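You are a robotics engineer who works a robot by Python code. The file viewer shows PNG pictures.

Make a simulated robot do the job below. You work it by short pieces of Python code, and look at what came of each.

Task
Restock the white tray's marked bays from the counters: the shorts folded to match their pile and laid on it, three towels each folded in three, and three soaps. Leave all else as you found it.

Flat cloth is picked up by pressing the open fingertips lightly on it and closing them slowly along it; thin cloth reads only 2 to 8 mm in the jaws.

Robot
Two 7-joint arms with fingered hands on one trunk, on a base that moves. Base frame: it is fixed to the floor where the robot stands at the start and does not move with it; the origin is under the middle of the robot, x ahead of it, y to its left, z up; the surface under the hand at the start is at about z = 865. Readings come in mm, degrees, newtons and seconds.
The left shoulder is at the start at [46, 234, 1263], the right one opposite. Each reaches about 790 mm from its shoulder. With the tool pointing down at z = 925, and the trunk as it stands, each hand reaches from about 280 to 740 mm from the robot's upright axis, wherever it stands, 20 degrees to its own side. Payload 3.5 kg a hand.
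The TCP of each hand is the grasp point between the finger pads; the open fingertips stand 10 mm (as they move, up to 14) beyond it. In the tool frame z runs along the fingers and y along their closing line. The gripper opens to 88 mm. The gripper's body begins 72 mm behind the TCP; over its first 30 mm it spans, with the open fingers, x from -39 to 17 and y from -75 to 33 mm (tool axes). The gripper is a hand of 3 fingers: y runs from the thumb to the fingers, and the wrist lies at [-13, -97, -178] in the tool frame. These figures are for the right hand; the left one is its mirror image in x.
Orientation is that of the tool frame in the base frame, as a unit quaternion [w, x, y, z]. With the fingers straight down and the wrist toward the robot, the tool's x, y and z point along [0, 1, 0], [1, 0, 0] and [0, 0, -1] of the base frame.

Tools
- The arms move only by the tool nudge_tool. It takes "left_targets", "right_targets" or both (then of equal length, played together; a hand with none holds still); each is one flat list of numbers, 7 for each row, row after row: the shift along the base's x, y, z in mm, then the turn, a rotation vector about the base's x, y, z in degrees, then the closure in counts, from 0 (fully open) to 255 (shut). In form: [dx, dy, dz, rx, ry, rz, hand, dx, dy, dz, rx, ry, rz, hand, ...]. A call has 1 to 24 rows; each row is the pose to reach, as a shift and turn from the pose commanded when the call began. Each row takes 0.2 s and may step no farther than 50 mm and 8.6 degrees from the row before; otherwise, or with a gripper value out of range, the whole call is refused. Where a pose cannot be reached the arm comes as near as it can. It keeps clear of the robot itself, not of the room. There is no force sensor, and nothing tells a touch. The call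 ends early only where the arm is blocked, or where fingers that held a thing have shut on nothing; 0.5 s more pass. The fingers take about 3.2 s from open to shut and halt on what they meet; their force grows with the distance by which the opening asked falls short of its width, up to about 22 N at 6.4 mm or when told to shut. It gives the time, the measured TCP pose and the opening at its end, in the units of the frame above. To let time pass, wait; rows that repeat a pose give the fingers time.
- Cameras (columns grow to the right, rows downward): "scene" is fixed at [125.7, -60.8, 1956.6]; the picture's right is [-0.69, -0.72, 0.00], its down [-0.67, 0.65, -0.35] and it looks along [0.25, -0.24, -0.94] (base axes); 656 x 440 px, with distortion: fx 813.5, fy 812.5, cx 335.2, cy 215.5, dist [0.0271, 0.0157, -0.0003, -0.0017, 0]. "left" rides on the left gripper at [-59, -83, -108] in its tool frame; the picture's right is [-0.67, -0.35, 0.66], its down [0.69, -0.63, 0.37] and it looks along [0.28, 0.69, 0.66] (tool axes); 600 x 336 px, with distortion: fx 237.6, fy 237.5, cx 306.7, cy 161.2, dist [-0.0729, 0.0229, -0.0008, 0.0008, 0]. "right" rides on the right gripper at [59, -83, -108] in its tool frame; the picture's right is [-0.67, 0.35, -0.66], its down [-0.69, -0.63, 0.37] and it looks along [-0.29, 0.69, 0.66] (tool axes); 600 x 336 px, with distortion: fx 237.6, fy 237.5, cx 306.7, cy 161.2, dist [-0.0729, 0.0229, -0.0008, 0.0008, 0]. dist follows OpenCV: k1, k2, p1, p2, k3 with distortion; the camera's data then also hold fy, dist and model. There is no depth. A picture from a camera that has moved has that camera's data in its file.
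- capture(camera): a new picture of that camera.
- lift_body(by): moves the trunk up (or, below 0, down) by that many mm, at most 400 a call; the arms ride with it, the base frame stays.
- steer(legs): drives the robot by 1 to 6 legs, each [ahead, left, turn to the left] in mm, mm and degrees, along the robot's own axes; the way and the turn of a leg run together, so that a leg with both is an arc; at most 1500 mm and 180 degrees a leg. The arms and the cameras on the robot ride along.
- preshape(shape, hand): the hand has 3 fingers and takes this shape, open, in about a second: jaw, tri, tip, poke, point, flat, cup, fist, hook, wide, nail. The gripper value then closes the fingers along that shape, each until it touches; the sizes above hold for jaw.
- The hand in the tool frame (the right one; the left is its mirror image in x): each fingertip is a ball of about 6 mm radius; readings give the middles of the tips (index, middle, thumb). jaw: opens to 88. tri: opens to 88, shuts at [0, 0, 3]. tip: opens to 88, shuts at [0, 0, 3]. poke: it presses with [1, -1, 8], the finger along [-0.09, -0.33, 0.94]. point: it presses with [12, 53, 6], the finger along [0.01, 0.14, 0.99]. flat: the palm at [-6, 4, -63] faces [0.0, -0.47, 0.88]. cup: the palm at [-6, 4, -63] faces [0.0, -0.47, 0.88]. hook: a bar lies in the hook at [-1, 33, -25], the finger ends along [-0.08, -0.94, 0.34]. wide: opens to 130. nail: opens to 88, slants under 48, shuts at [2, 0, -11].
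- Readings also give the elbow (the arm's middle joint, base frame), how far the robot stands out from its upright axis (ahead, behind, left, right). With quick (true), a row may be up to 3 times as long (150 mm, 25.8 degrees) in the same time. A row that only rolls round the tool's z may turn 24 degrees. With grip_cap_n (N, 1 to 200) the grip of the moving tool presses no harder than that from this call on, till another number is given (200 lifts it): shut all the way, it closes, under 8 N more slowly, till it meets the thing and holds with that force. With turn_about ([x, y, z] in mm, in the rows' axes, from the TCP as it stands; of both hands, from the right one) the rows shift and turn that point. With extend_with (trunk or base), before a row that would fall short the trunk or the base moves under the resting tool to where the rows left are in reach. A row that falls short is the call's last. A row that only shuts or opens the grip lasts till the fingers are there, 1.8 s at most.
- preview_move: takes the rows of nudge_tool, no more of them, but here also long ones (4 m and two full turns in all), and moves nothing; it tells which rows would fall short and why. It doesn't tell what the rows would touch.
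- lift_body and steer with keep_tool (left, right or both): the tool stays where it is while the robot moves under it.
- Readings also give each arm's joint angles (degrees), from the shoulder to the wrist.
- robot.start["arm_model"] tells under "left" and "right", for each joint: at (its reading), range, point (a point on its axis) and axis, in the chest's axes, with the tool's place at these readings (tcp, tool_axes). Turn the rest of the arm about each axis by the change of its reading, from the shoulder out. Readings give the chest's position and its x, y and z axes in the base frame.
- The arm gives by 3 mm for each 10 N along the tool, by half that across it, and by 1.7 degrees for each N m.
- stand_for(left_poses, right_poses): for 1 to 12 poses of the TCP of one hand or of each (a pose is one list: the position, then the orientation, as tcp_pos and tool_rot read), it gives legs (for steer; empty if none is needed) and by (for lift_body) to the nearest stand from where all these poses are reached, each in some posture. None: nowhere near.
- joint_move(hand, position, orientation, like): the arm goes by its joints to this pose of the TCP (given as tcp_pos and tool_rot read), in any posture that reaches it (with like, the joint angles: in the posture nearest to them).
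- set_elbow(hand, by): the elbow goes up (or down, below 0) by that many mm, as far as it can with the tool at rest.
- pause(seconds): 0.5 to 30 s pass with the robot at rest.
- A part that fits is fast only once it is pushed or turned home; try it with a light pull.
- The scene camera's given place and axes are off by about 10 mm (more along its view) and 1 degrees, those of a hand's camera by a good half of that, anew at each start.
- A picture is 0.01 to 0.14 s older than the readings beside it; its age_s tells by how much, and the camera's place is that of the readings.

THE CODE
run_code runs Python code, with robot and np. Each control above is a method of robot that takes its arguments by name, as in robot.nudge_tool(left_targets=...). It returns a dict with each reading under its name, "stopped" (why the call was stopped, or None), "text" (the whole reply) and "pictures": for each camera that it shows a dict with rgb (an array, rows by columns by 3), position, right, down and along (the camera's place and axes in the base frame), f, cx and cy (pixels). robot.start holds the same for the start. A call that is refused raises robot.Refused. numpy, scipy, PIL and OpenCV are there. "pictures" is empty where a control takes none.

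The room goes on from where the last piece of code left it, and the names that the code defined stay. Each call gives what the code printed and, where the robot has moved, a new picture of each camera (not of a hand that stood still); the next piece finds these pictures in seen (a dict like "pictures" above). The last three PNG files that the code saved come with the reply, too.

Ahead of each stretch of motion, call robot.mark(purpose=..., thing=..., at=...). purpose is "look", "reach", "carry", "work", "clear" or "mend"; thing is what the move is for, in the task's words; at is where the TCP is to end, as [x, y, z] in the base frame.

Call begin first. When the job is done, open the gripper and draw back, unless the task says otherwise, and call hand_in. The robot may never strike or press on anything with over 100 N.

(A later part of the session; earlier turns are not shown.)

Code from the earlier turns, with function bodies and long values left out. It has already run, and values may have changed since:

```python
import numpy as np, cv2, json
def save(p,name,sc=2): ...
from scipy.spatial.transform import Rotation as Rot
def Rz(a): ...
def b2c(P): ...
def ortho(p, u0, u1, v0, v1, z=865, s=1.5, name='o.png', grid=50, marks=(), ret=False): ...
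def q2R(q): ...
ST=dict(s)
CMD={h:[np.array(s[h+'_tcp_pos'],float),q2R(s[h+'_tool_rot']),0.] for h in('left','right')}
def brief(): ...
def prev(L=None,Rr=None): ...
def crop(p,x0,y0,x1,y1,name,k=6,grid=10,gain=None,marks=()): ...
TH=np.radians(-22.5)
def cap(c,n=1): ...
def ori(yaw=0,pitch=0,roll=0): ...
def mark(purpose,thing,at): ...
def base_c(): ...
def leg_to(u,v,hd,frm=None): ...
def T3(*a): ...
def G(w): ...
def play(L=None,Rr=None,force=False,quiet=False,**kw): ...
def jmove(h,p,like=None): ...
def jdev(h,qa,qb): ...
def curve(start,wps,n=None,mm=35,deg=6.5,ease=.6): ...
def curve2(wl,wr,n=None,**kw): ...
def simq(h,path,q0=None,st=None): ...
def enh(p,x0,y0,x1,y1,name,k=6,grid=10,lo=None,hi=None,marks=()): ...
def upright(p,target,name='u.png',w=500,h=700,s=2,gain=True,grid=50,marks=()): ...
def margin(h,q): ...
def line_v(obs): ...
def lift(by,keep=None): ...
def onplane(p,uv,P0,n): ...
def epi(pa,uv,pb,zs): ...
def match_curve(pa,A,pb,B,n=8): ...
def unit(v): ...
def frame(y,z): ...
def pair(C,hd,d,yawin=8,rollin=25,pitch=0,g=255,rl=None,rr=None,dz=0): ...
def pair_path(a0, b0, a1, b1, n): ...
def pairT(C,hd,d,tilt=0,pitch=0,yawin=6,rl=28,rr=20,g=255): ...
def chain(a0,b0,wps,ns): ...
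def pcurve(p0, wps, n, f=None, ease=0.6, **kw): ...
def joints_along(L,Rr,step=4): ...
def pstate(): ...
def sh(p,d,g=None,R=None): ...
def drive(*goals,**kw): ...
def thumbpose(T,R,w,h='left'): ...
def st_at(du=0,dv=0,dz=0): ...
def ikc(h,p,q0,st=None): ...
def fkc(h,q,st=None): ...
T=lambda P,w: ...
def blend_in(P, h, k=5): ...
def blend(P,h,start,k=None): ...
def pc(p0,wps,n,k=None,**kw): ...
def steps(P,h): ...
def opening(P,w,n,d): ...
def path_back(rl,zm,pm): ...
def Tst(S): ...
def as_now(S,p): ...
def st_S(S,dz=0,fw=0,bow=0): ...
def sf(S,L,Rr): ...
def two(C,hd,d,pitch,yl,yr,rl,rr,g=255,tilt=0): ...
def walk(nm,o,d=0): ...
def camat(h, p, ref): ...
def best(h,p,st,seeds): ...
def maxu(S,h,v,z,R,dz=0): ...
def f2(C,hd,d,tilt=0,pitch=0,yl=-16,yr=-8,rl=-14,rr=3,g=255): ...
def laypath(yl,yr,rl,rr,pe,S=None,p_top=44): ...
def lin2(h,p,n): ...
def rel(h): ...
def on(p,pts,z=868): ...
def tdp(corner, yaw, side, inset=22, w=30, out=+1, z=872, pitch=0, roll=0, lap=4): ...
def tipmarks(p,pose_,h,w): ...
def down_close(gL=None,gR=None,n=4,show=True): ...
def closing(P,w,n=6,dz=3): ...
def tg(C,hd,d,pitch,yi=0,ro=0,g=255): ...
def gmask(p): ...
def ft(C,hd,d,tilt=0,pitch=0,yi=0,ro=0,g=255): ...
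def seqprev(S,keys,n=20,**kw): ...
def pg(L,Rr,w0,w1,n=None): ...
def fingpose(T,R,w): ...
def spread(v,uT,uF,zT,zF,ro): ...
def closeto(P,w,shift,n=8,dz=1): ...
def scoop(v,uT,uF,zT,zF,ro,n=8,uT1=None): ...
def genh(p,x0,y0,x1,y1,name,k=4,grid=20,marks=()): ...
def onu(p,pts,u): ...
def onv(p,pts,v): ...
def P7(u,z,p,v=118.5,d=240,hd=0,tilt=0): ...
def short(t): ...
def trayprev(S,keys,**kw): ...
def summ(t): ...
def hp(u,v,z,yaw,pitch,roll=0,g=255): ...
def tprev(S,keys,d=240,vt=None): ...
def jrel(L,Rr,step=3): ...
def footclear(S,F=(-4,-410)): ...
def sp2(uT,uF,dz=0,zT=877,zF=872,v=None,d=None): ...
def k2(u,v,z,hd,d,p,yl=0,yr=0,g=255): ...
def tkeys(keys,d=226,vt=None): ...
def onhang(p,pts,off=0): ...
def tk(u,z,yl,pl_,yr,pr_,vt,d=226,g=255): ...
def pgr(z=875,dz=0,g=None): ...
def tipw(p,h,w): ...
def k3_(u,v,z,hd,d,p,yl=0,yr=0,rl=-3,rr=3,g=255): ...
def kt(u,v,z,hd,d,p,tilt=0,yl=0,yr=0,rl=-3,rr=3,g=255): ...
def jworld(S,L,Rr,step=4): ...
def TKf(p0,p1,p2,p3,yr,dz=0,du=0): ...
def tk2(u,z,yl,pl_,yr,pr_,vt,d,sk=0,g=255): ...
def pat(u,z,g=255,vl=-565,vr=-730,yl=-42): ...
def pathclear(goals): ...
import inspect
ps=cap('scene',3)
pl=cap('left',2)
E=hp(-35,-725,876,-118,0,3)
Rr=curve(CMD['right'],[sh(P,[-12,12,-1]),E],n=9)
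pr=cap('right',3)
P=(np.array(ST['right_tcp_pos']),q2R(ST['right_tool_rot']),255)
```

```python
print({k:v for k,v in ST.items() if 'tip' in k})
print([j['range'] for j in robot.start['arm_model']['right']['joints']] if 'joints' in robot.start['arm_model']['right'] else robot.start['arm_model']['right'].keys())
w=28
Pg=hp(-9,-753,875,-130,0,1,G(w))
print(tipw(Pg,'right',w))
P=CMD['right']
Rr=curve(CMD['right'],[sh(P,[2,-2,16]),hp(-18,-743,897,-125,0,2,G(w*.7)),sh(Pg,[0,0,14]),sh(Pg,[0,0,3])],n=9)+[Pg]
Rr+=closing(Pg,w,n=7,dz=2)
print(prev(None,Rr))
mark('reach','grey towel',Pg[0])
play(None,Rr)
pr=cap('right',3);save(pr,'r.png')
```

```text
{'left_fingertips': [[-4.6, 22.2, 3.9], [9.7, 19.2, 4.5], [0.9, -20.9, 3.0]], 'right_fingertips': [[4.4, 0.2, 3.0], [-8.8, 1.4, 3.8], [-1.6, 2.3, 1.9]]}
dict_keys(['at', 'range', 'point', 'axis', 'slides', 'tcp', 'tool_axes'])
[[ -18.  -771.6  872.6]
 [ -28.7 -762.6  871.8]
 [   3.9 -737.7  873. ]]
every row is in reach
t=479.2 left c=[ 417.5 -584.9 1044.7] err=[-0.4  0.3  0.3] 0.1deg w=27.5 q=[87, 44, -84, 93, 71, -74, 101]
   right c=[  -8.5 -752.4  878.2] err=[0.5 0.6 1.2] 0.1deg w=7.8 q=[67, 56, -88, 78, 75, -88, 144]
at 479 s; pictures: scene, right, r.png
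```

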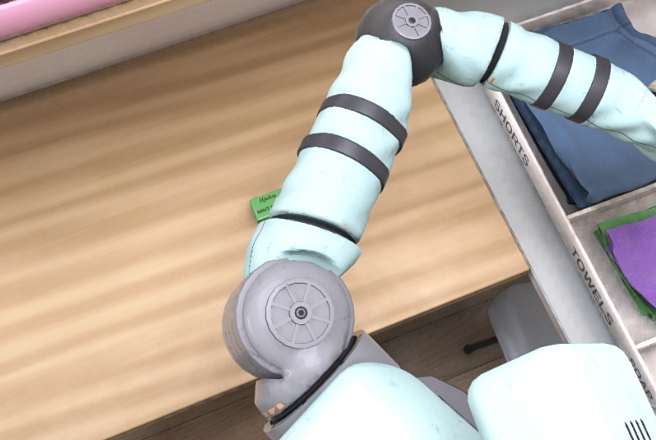

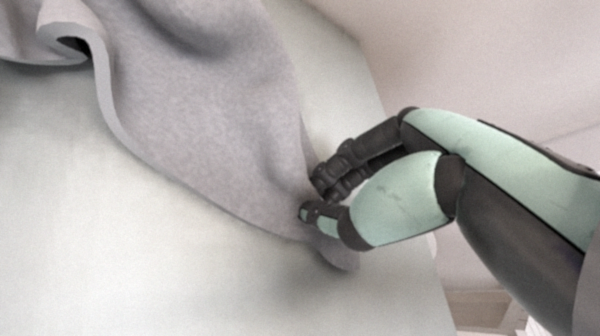

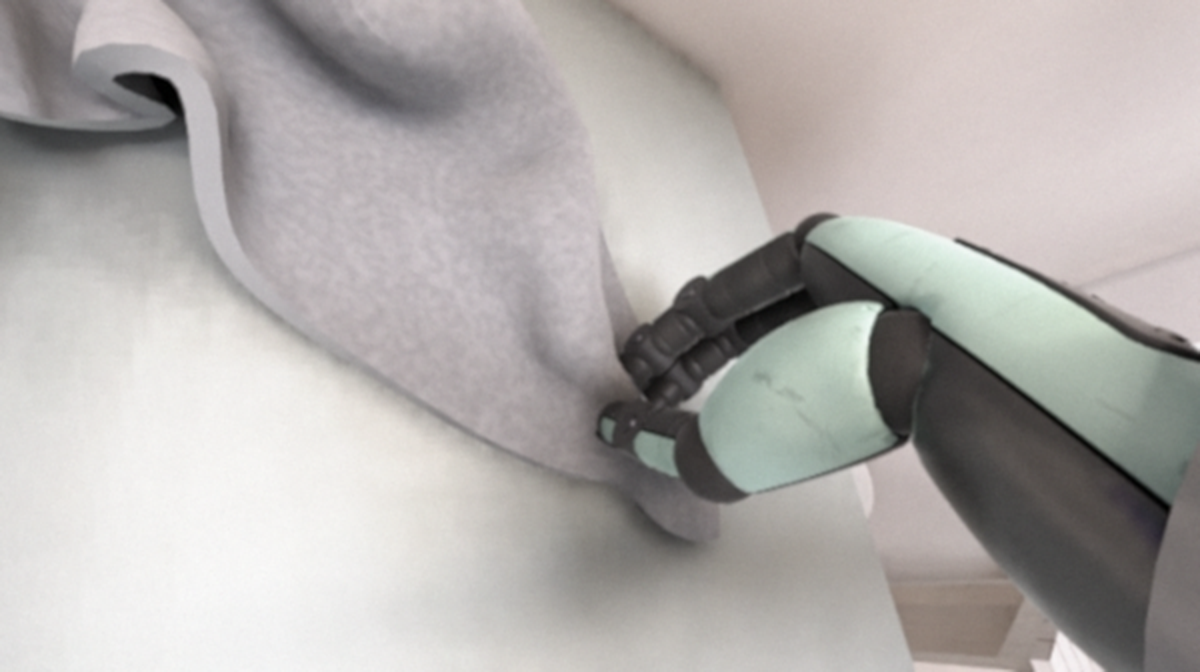

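```python
print(robot.start['arm_model']['right']['range'],robot.start['arm_model']['left']['range'])
footclear.__defaults__=((5,-393),)
for goals in [[(75,-55,-80),(0,-115,-95)],[(60,-60,-78),(-10,-120,-95)],[(70,-62,-75),(20,-100,-92)],[(10,-100,-95)]]:
    print(goals,[(a[0],a[1],a[2]) for a in pathclear(goals)])
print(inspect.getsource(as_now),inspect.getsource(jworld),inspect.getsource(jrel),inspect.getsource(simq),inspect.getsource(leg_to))
print(b2c(ST['left_elbow']),b2c(ST['right_elbow']))
print({k:v for k,v in ST.items() if 'stand' in k or 'chest' in k or 'base' in k})
```

```text
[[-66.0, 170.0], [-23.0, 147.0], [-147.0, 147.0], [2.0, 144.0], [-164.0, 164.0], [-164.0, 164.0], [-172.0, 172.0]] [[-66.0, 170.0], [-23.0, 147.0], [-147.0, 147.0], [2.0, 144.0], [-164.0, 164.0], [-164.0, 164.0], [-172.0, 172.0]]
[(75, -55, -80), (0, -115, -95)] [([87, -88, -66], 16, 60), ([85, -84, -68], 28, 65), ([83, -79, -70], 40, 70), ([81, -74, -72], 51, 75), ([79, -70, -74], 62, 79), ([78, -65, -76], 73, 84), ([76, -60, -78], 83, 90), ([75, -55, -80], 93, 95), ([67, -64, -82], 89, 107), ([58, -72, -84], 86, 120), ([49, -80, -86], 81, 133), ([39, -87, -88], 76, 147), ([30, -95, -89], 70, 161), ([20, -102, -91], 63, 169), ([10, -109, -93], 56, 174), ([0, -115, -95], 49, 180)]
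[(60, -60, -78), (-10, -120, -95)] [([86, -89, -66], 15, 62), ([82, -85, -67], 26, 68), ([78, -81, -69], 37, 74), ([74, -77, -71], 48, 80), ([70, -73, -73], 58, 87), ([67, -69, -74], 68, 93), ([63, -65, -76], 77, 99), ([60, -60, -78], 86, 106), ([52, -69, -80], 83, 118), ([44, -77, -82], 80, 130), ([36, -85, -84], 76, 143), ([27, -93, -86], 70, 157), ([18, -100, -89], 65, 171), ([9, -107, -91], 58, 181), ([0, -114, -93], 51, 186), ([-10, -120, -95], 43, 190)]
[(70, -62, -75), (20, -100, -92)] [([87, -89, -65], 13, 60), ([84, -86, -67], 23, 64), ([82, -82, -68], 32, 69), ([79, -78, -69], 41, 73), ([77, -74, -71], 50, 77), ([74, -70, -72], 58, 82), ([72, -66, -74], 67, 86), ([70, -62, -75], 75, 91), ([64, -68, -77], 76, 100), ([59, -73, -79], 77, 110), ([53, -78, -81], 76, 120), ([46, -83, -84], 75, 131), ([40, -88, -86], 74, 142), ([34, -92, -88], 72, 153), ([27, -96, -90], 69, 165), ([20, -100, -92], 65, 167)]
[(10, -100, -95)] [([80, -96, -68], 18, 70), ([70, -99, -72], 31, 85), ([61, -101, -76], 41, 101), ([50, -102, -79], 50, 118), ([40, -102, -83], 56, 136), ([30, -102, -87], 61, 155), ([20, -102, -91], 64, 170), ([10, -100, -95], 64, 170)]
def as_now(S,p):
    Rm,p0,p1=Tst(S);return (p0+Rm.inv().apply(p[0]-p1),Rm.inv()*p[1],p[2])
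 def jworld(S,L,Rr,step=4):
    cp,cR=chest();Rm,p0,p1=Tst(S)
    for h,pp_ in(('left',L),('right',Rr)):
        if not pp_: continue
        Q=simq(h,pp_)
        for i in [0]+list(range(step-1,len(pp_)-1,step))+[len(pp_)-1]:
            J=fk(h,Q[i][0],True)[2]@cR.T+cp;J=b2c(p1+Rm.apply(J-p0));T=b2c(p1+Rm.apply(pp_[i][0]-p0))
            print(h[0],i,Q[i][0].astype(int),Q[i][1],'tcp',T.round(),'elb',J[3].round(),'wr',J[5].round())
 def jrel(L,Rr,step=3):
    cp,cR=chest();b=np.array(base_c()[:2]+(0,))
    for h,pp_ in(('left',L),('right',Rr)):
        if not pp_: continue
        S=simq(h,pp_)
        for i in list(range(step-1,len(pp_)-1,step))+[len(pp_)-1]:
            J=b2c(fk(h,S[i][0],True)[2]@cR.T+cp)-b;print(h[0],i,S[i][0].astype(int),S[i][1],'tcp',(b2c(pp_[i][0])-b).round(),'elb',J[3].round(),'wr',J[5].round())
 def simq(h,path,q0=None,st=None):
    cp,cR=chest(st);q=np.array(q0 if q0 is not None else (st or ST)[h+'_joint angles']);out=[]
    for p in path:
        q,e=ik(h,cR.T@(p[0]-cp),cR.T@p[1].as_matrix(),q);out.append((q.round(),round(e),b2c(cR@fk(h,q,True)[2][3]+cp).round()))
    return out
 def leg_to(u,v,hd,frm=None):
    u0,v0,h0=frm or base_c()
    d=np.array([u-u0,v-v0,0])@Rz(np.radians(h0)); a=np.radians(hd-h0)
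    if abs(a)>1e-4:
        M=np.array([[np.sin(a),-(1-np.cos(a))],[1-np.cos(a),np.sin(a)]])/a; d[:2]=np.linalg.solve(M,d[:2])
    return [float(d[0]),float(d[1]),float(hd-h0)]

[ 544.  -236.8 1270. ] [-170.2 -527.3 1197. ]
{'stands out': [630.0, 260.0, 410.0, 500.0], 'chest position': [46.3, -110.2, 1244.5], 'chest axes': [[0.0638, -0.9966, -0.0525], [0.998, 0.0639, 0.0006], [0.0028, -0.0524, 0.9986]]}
at 479 s; pictures: none, as the robot has not moved
```

```python
S=(10,-105,-95)
Pl=as_now(S,hp(100,-650,1020,-122,0,-1,G(30)))
print(b2c(Pl[0]))
P=CMD['right']
wr=[sh(P,[-8,12,12]),hp(-55,-660,905,-120,0,1),hp(-85,-550,903,-110,0,1)]
L,Rr=curve2([Pl],wr,n=13)
print(prev(L,Rr)); jrel(L,Rr,step=6)
mark('carry','grey towel',wr[-1][0])
play(L,Rr)
pr=cap('right',3);save(pr,'r.png');pl=cap('left',3);save(pl,'l.png')
```

```text
[ 449.2 -512.4 1020. ]
every row is in reach
l 5 [ 84  51 -83  98  72 -64  84] 0 tcp [ 342. -460. 1033.] elb [ 480. -114. 1265.] wr [ 333. -352. 1204.]
l 11 [ 82  59 -84 102  78 -54  62] 0 tcp [ 358. -423. 1021.] elb [ 502.  -77. 1270.] wr [ 374. -324. 1199.]
l 12 [ 81  59 -84 102  79 -53  60] 0 tcp [ 359. -420. 1020.] elb [ 503.  -75. 1266.] wr [ 376. -322. 1192.]
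r 5 [ 64  73 -90 109  68 -90 151] 0 tcp [-141. -575.  905.] elb [-338. -409. 1233.] wr [-105. -481. 1080.]
r 11 [ 57  84 -94 133  54 -94 159] 0 tcp [-173. -466.  903.] elb [-389. -375. 1247.] wr [-154. -372. 1082.]
r 12 [ 56  84 -95 135  52 -94 160] 0 tcp [-175. -457.  903.] elb [-390. -373. 1245.] wr [-156. -359. 1078.]
t=482.9 left c=[ 448.6 -512.5 1020.6] err=[-0.6 -0.1  0.6] 0.3deg w=27.5 q=[81, 60, -83, 103, 79, -54, 60]
   right c=[ -84.4 -550.1  902.9] err=[ 0.6 -0.1 -0.1] 0.3deg w=6.2 q=[58, 84, -96, 136, 53, -96, 162]
at 483 s; pictures: scene, right, left, r.png, l.png
```

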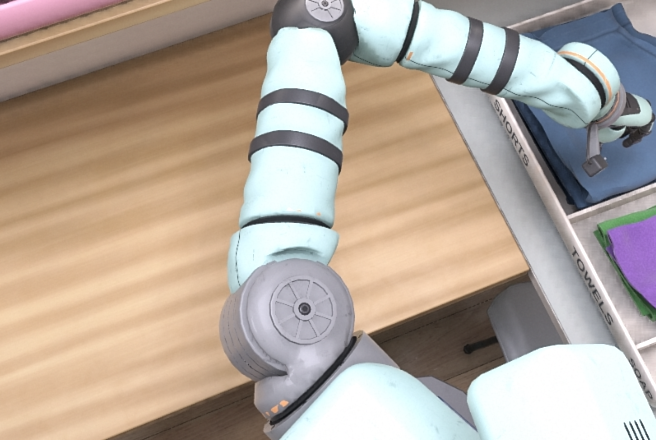

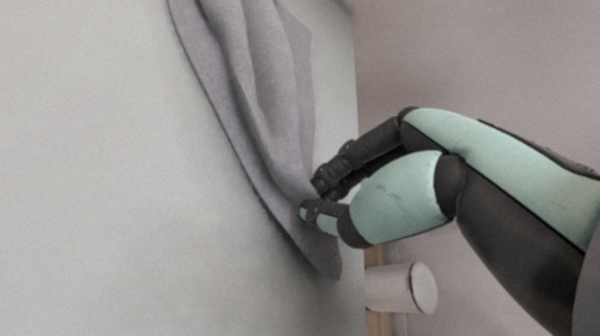

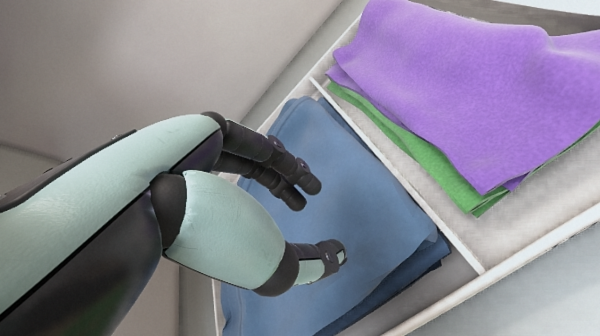

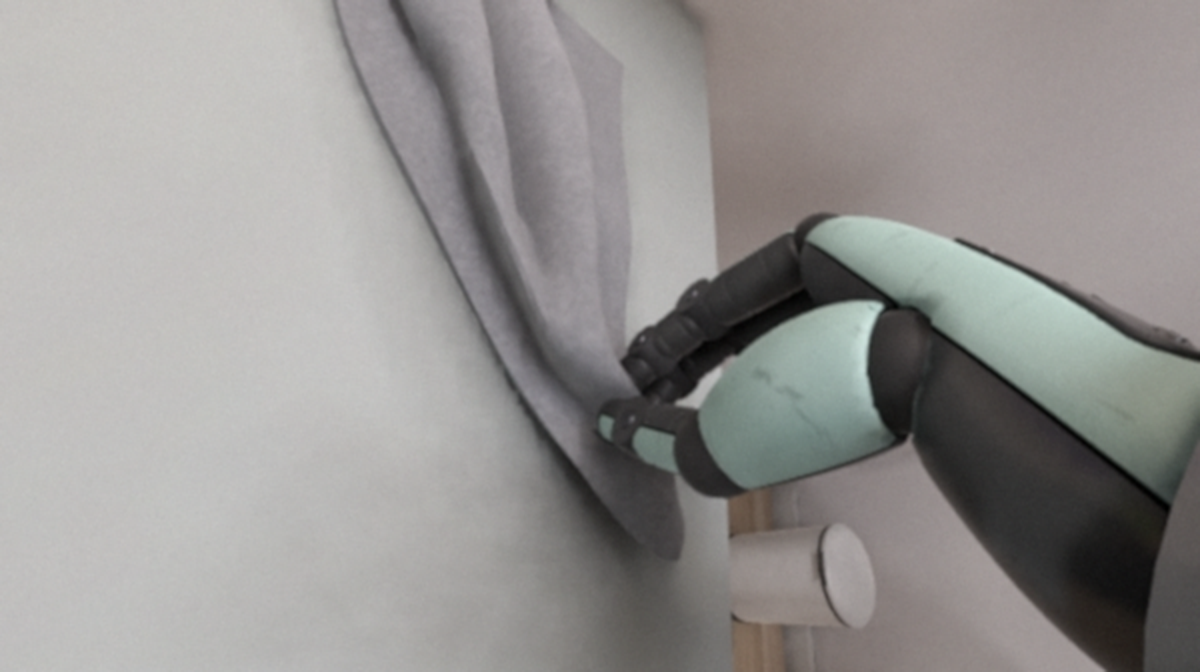

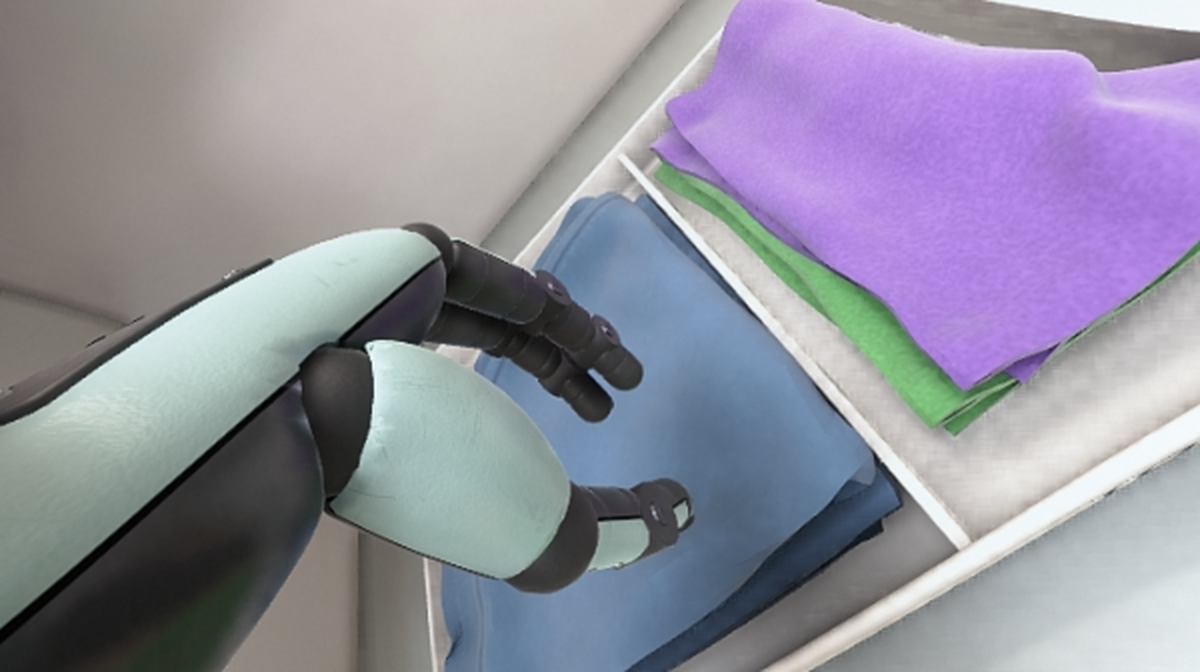

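```python
print('C2',on(pr,[(311,33)],868), 'edge',on(pr,[(315,120),(313,165),(277,3)],868))
mark('reach','grey towel',hp(100,-650,1020,0,0)[0])
r=drive(S,keep_tool='right')
pr=cap('right',3);save(pr,'r.png');pl=cap('left',3);save(pl,'l.png')
ortho(pl,-180,250,-1000,-480,z=868,s=2.2,name='o.png',grid=25)
```

```text
C2 [ -87.2 -797.8  868. ] edge [[-107.7 -657.1  868. ]
 [-110.4 -605.1  868. ]
 [ -33.  -797.6  868. ]]
drive [[-3.0, -82.0, -31.0]] -> [  14.9 -108.1  -95.4] None
t=488.5 left c=[  99.4 -650.  1019.9] err=[0. 0. 0.] 0.0deg w=27.5 q=[81, 60, -83, 103, 78, -54, 60]
   right c=[ -85.9 -549.3  903. ] err=[0. 0. 0.] 0.0deg w=6.2 q=[72, 34, -89, 106, 66, -102, 144]
at 488 s; pictures: scene, left, r.png, l.png, o.png
```

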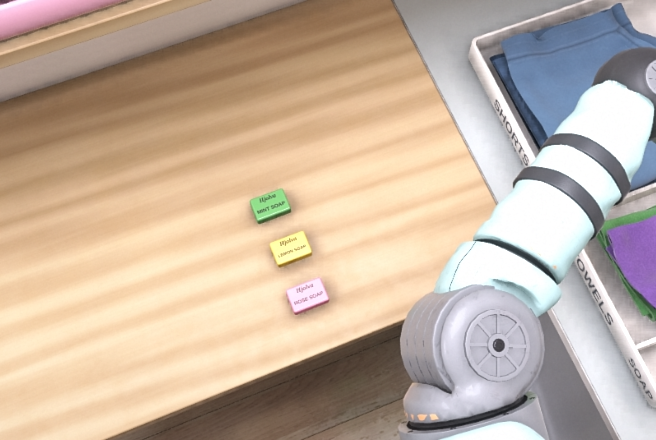

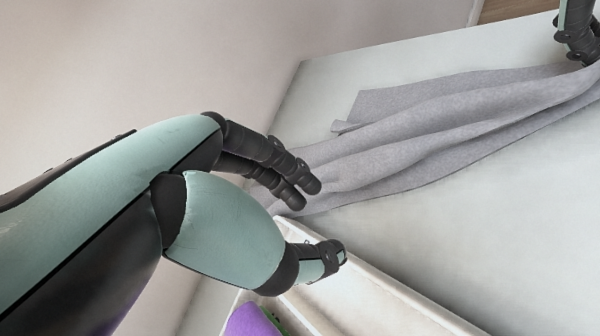

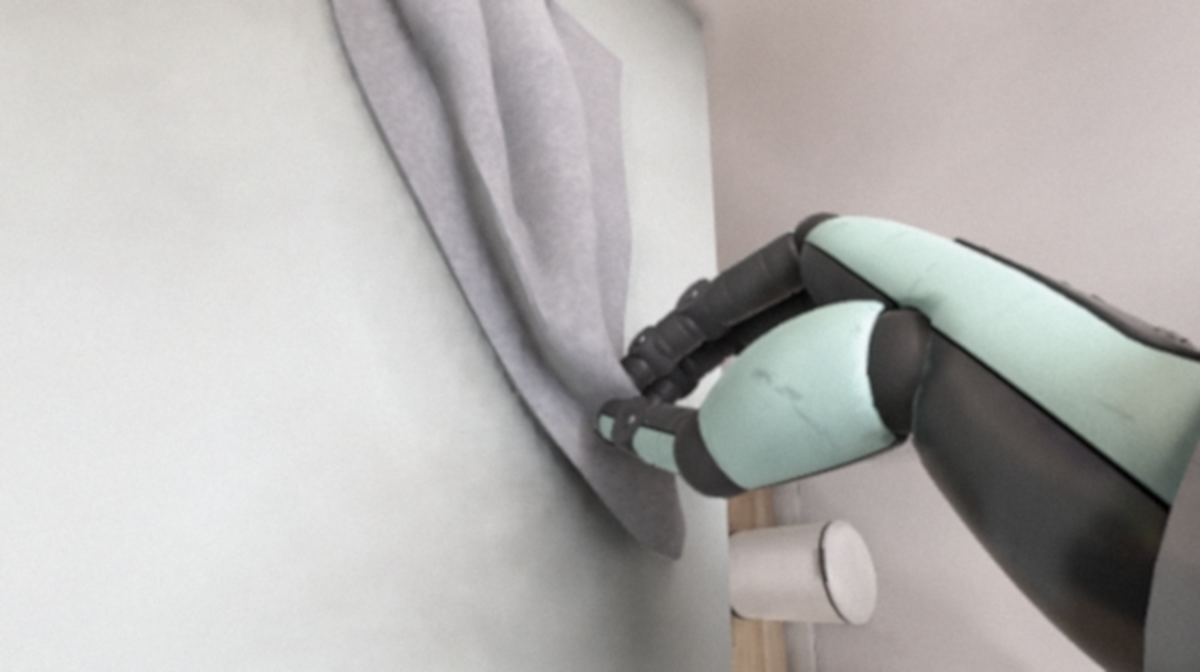

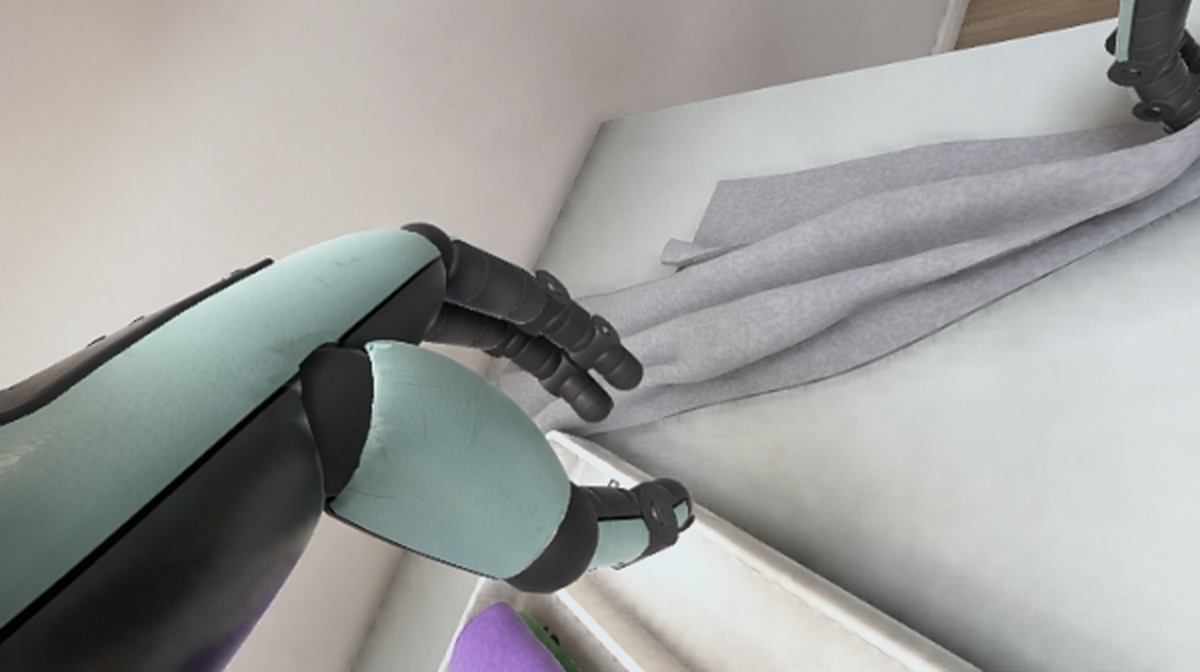

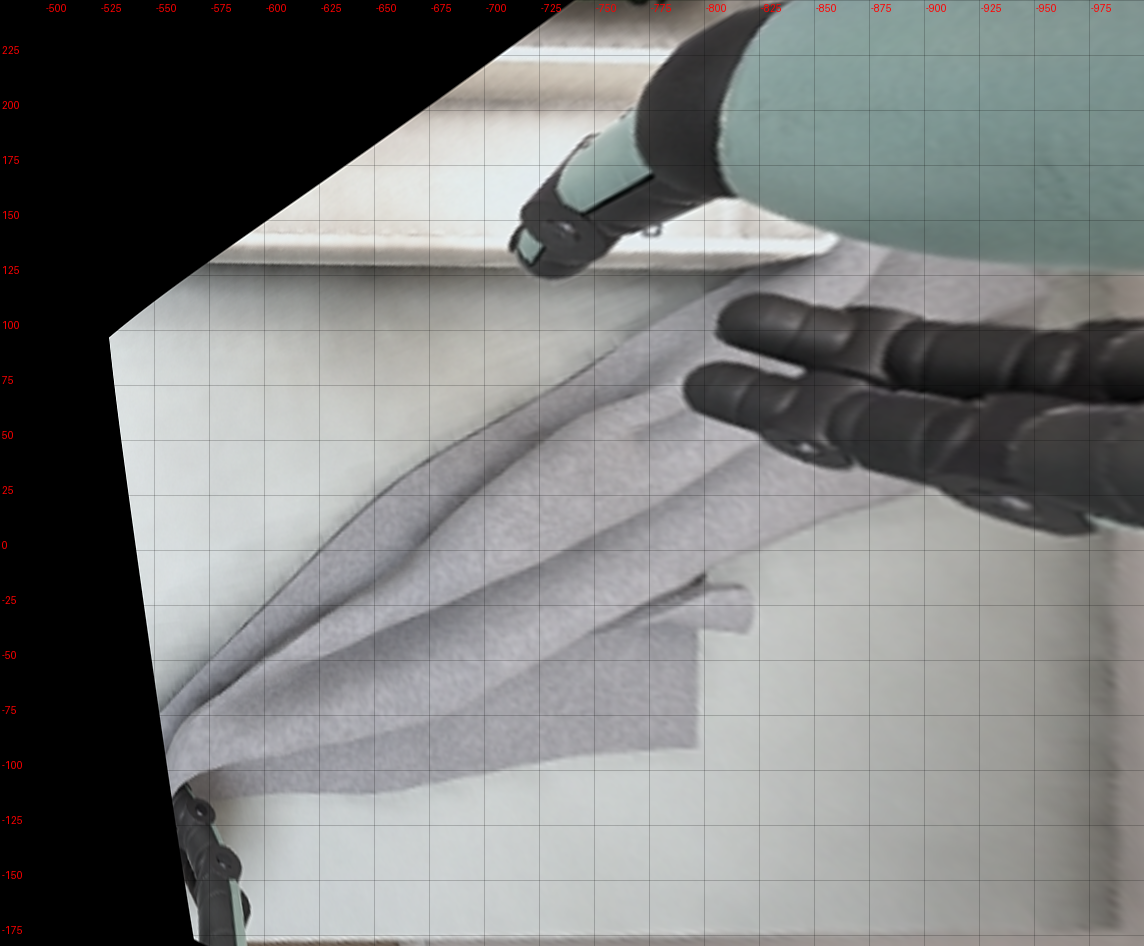

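```python
w=28
Pg=hp(-61,-768,875,-148,0,-1,G(w))
A=sh(Pg,[10,6,50])
L=curve(CMD['left'],[hp(10,-725,975,-138,0,-1,G(w)),A],n=9)
print(prev(L+[Pg])); jrel(L+[Pg],None,step=5)
mark('reach','grey towel',Pg[0])
play(L)
pl=cap('left',3);save(pl,'l.png');pr=cap('right',3)
ortho(pl,-150,50,-860,-640,z=869,s=4.5,name='o.png',grid=20,marks=[t[:2] for t in tipw(Pg,'left',w)])
ortho(pr,-150,50,-860,-640,z=869,s=4.5,name='o2.png',grid=20,marks=[t[:2] for t in tipw(Pg,'left',w)])
```

```text
left hand would fall short: row 8, 9, 10 (row 8: the arm is stretched; short by 4.0 mm and 0.0 degrees; the last pose is in reach with the trunk moved by -150.0 mm; with extend_with the robot looks for a place from which the rows are in reach)
l 4 [ 80  35 -80  65  99 -47  17] 0 tcp [  -2. -615.  977.] elb [ 278. -363. 1219.] wr [  79. -561. 1158.]
l 9 [ 67  18 -79  46 110 -40 -15] 84 tcp [ -76. -660.  875.] elb [ 216. -339. 1126.] wr [  41. -536. 1010.]
Traceback (most recent call last):
  File "code240", line 7, in <module>
    play(L)
    ~~~~^^^
  File "code21", line 11, in play
    if not t.startswith('every row'): raise RuntimeError('NOT MOVED: '+t)
                                      ^^^^^^^^^^^^^^^^^^^^^^^^^^^^^^^^^^^
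RuntimeError: NOT MOVED: left hand would fall short: row 8, 9 (row 8: the arm is stretched; short by 4.0 mm and 0.0 degrees; the last pose is in reach with the trunk moved by -150.0 mm; with extend_with the robot looks for a place from which the rows are in reach)
at 488 s; pictures: scene
```

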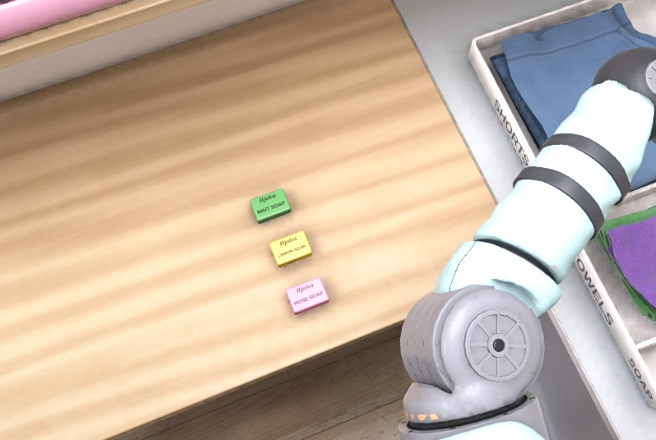

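```python
for S in [(-30,-108,-100),(-40,-105,-102),(-45,-108,-104)]:
    L=[as_now(S,p) for p in [hp(100,-650,1020,-122,0,-1,G(w)),hp(10,-725,975,-138,0,-1,G(w)),A,Pg,sh(Pg,[-12,-12,0])]]
    Rr=[as_now(S,CMD['right'])]*5
    print(S,pathclear([S])[-1],prev(L,Rr))
```

```text
(-30, -108, -100) ([-30, -108, -100], 47, 199, 108) left hand would fall short: row 4, 5 (row 4: the arm is stretched; short by 14.0 mm and 0.0 degrees; the last pose is in reach with the trunk moved by -150.0 mm; with extend_with the robot looks for a place from which the rows are in reach)
(-40, -105, -102) ([-40, -105, -102], 44, 205, 106) left hand would fall short: row 5 (row 5: the arm is stretched; short by 16.0 mm and 0.0 degrees; the last pose is in reach with the trunk moved by -100.0 mm; with extend_with the robot looks for a place from which the rows are in reach)
(-45, -108, -104) ([-45, -108, -104], 36, 206, 98) every row is in reach
at 488 s; pictures: scene
```

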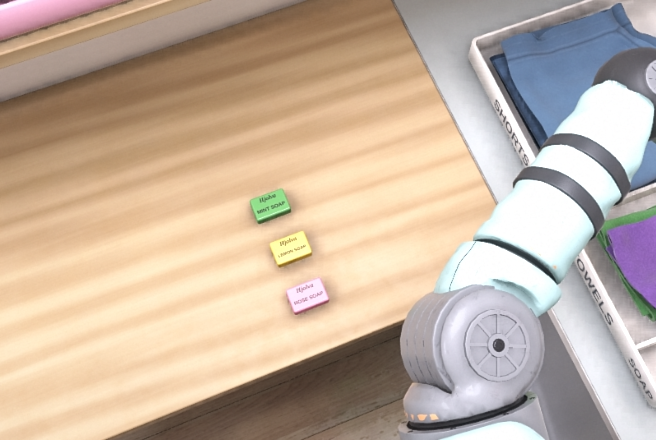

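```python
S=(-50,-105,-106)
mark('reach','grey towel',Pg[0])
r=drive(S,keep_tool='both')
A=sh(Pg,[10,6,50])
L=curve(CMD['left'],[hp(10,-725,975,-138,0,-1,G(w)),A],n=9)
print(prev(L+[Pg]))
play(L)
pl=cap('left',3);save(pl,'l.png');pr=cap('right',3)
ortho(pl,-150,50,-860,-640,z=869,s=4.5,name='o.png',grid=20,marks=[t[:2] for t in tipw(Pg,'left',w)])
ortho(pr,-150,50,-860,-640,z=869,s=4.5,name='o2.png',grid=20,marks=[t[:2] for t in tipw(Pg,'left',w)])
```

```text
drive [[9.0, -64.0, -11.0]] -> [ -53.9 -102.4 -105.9] None
t=491.2 left c=[ 100.3 -649.5 1019.5] err=[0. 0. 0.] 0.0deg w=27.5 q=[72, 86, -82, 114, 78, -45, 54]
   right c=[ -85.  -549.5  902.9] err=[0. 0. 0.] 0.0deg w=6.2 q=[76, 10, -87, 87, 66, -100, 136]
every row is in reach
t=494.0 left c=[ -51.6 -762.1  925.3] err=[-0.6 -0.1  0.3] 0.2deg w=27.0 q=[69, 42, -73, 56, 111, -47, -10]
   right c=[ -84.9 -549.6  902.9] err=[ 0.  -0.1  0. ] 0.0deg w=6.2 q=[76, 10, -87, 87, 66, -100, 136]
at 494 s; pictures: scene, left, l.png, o.png, o2.png
```

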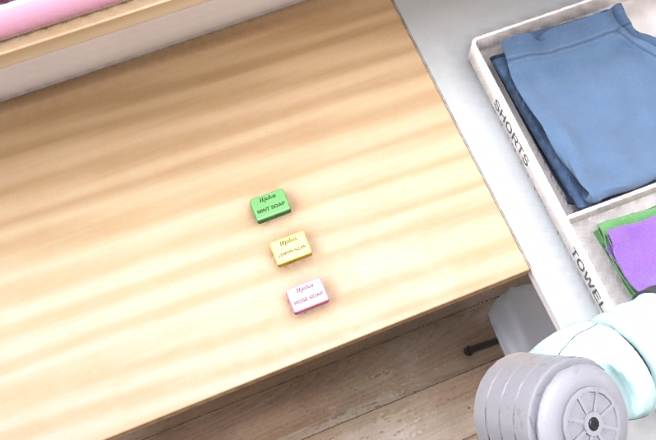

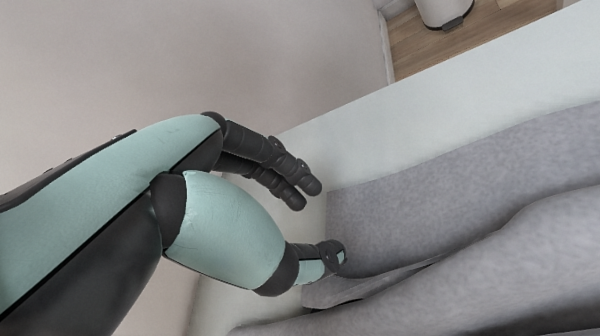

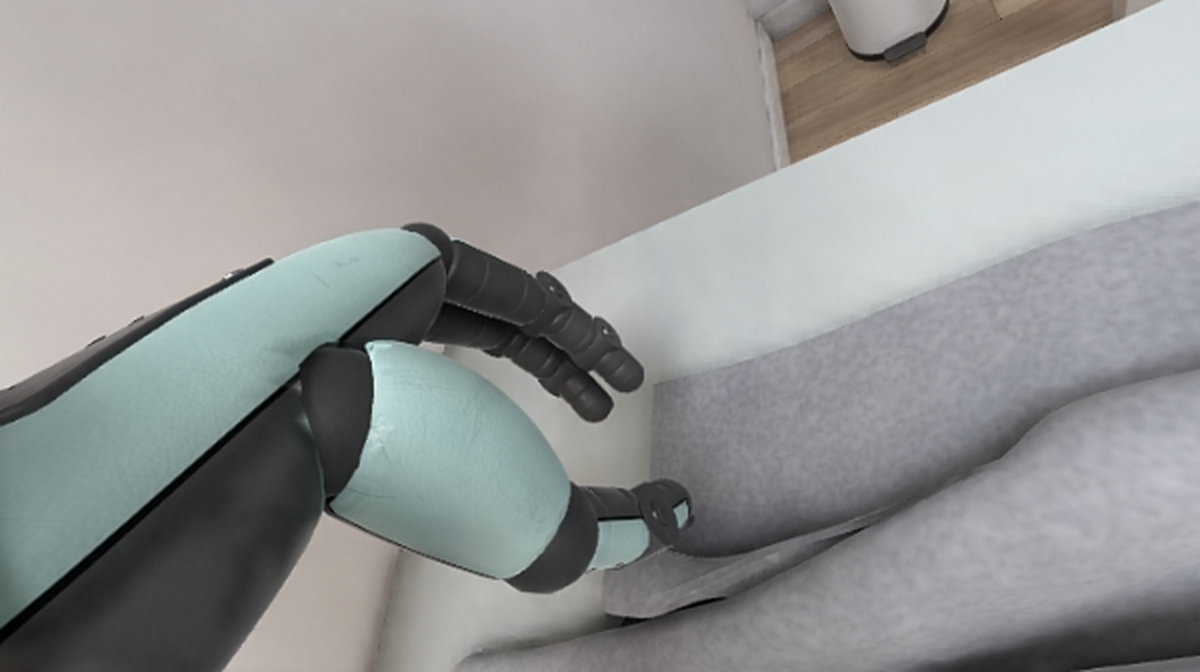

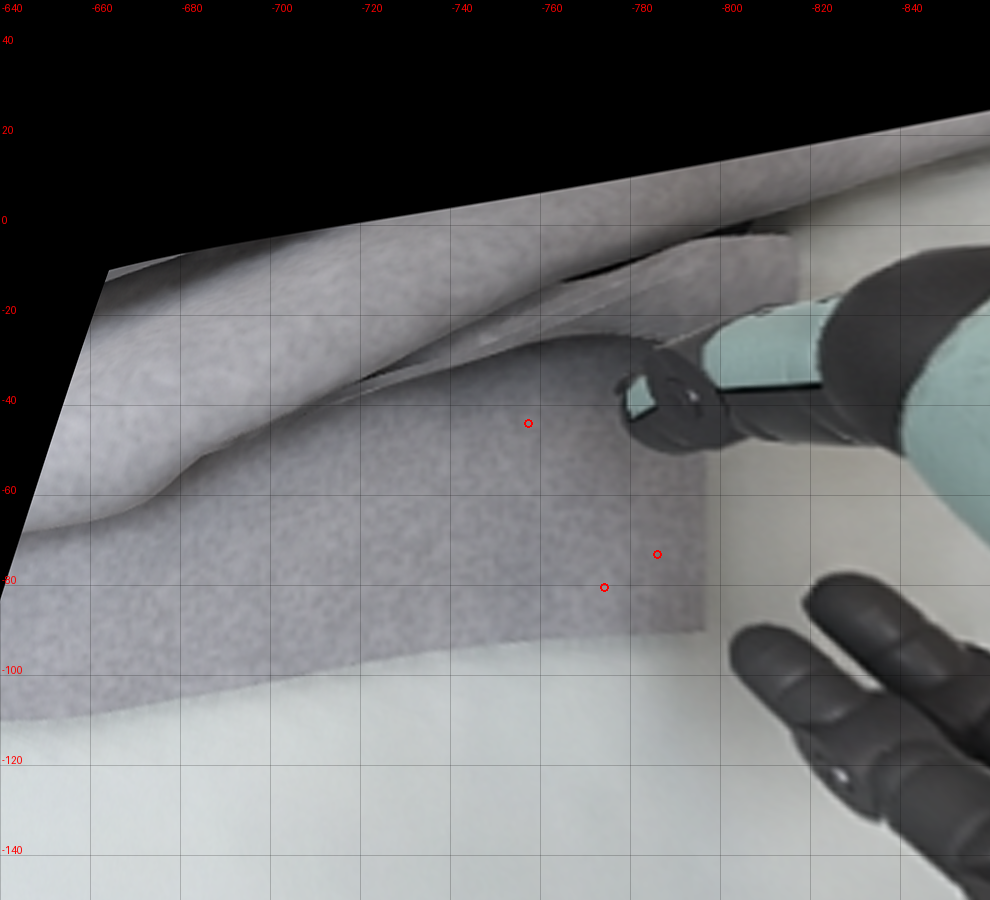

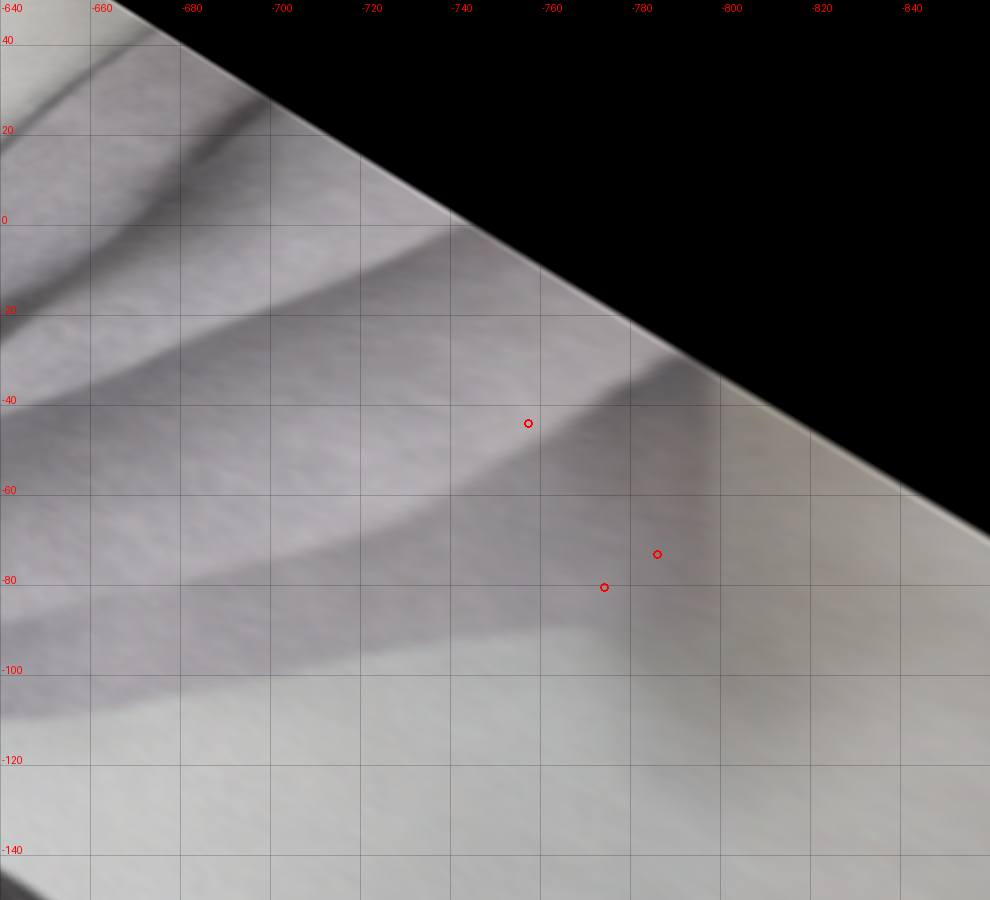

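```python
Pg=hp(-59,-765,875,-148,1.5,0,G(w))
print(tipw(Pg,'left',w))
L=curve(CMD['left'],[sh(Pg,[0,0,14]),sh(Pg,[0,0,3])],n=5)+[Pg]+closing(Pg,w,n=7,dz=2)
mark('reach','grey towel',Pg[0])
play(L)
pl=cap('left',3);save(pl,'l.png');pr=cap('right',3);save(pr,'r.png')
```

```text
[[ -78.7 -771.4  873. ]
 [ -71.3 -783.3  872.5]
 [ -42.1 -754.4  872.5]]
t=498.7 left c=[ -60.2 -764.8  877.8] err=[-1.2  0.2  0.8] 0.2deg w=0.0 q=[65, 35, -70, 47, 110, -42, -19]
   right c=[ -85.1 -549.6  902.9] err=[-0.1 -0.   0. ] 0.2deg w=6.2 q=[76, 10, -87, 87, 66, -100, 136]
at 499 s; pictures: scene, left, l.png, r.png
```

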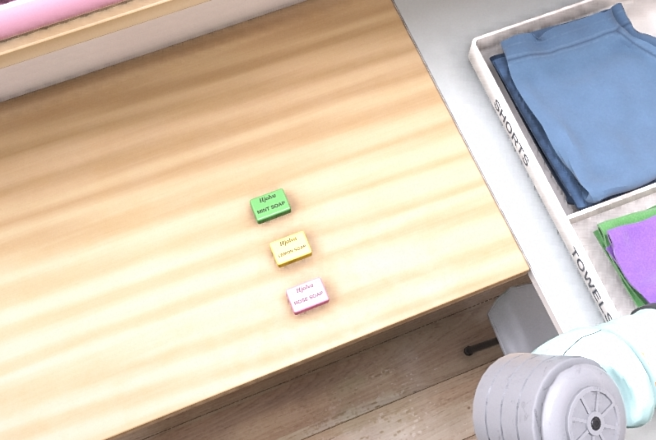

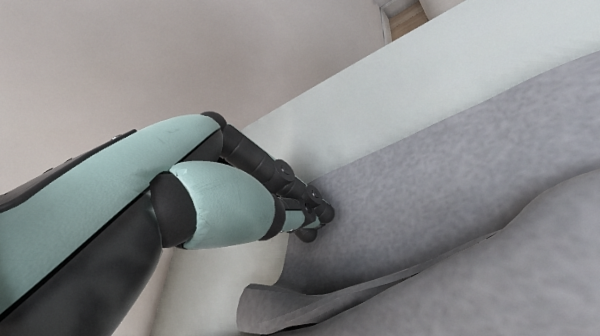

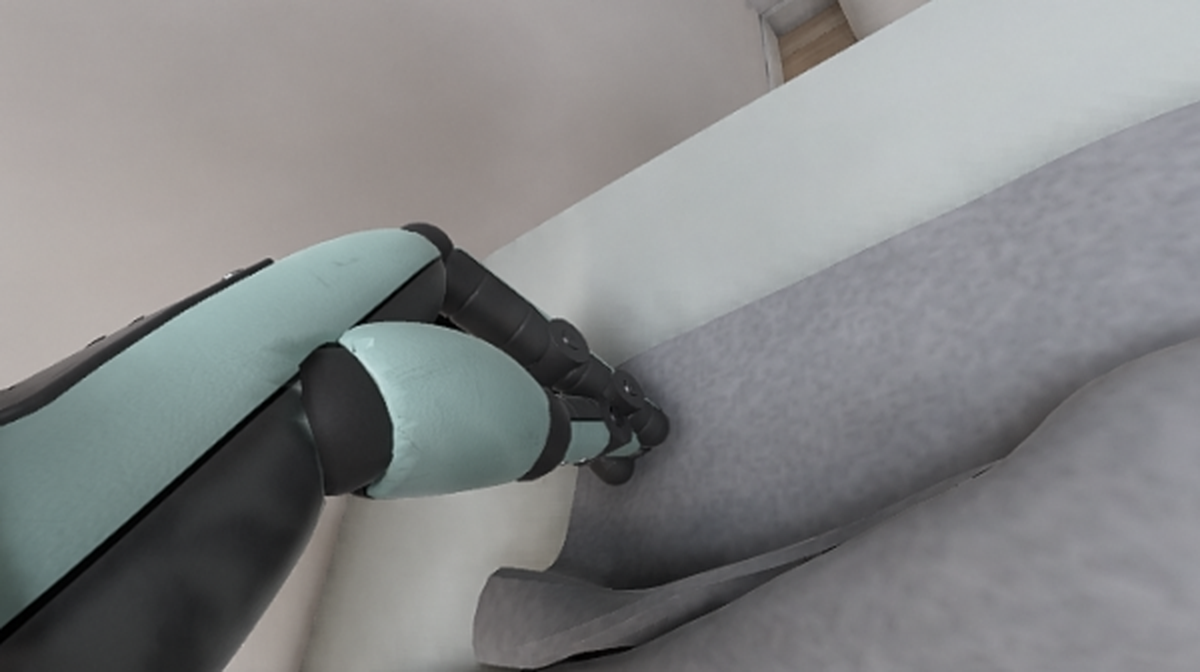

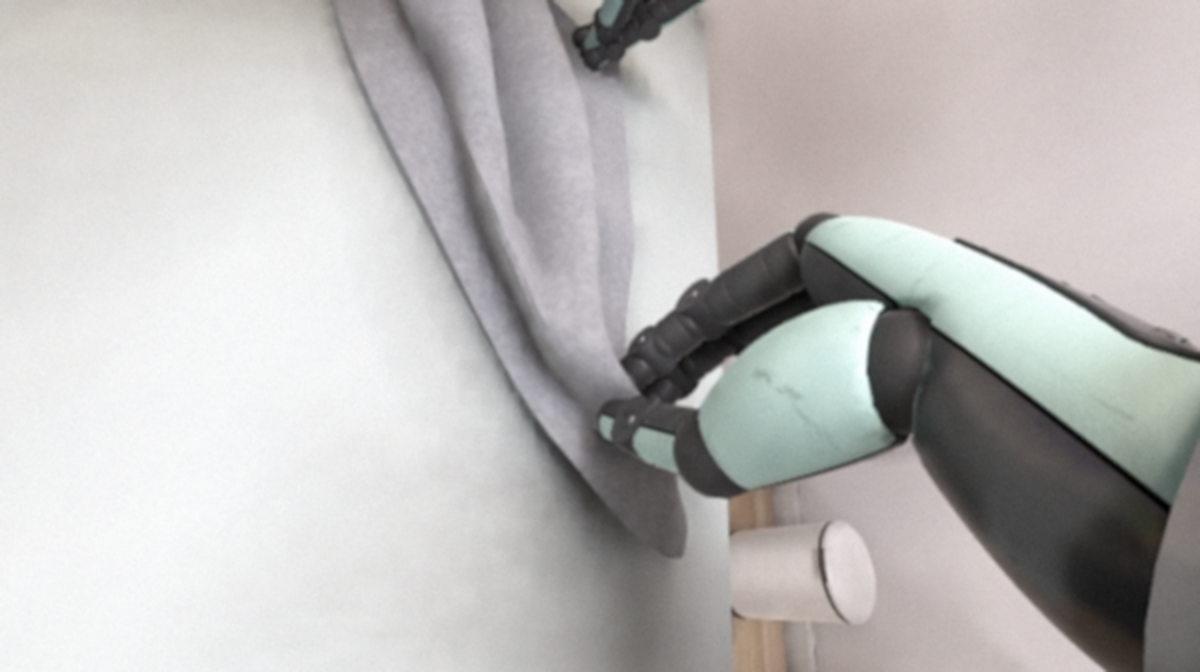

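```python
P=(np.array(ST['left_tcp_pos']),q2R(ST['left_tool_rot']),255)
print(ST['left_fingertips'],ST['right_fingertips'])
ortho(pl,-150,50,-860,-640,z=869,s=4.5,name='o.png',grid=20,marks=[t[:2] for t in tipw(P,'left',0)])
ortho(pr,-150,50,-860,-500,z=869,s=3,name='o2.png',grid=20)
for d in [(-37,13),(-40,5),(-45,15)]: print(d,prev([sh(CMD['left'],[d[0],d[1],-1])]))
```

```text
[[-4.7, -0.2, 2.7], [10.5, -1.7, 3.2], [2.1, 1.9, 1.9]] [[4.1, 8.5, 3.0], [-8.2, 7.6, 2.9], [2.2, -4.9, 1.0]]
(-37, 13) every row is in reach
(-40, 5) every row is in reach
(-45, 15) every row is in reach
at 499 s; pictures: scene, o.png, o2.png
```

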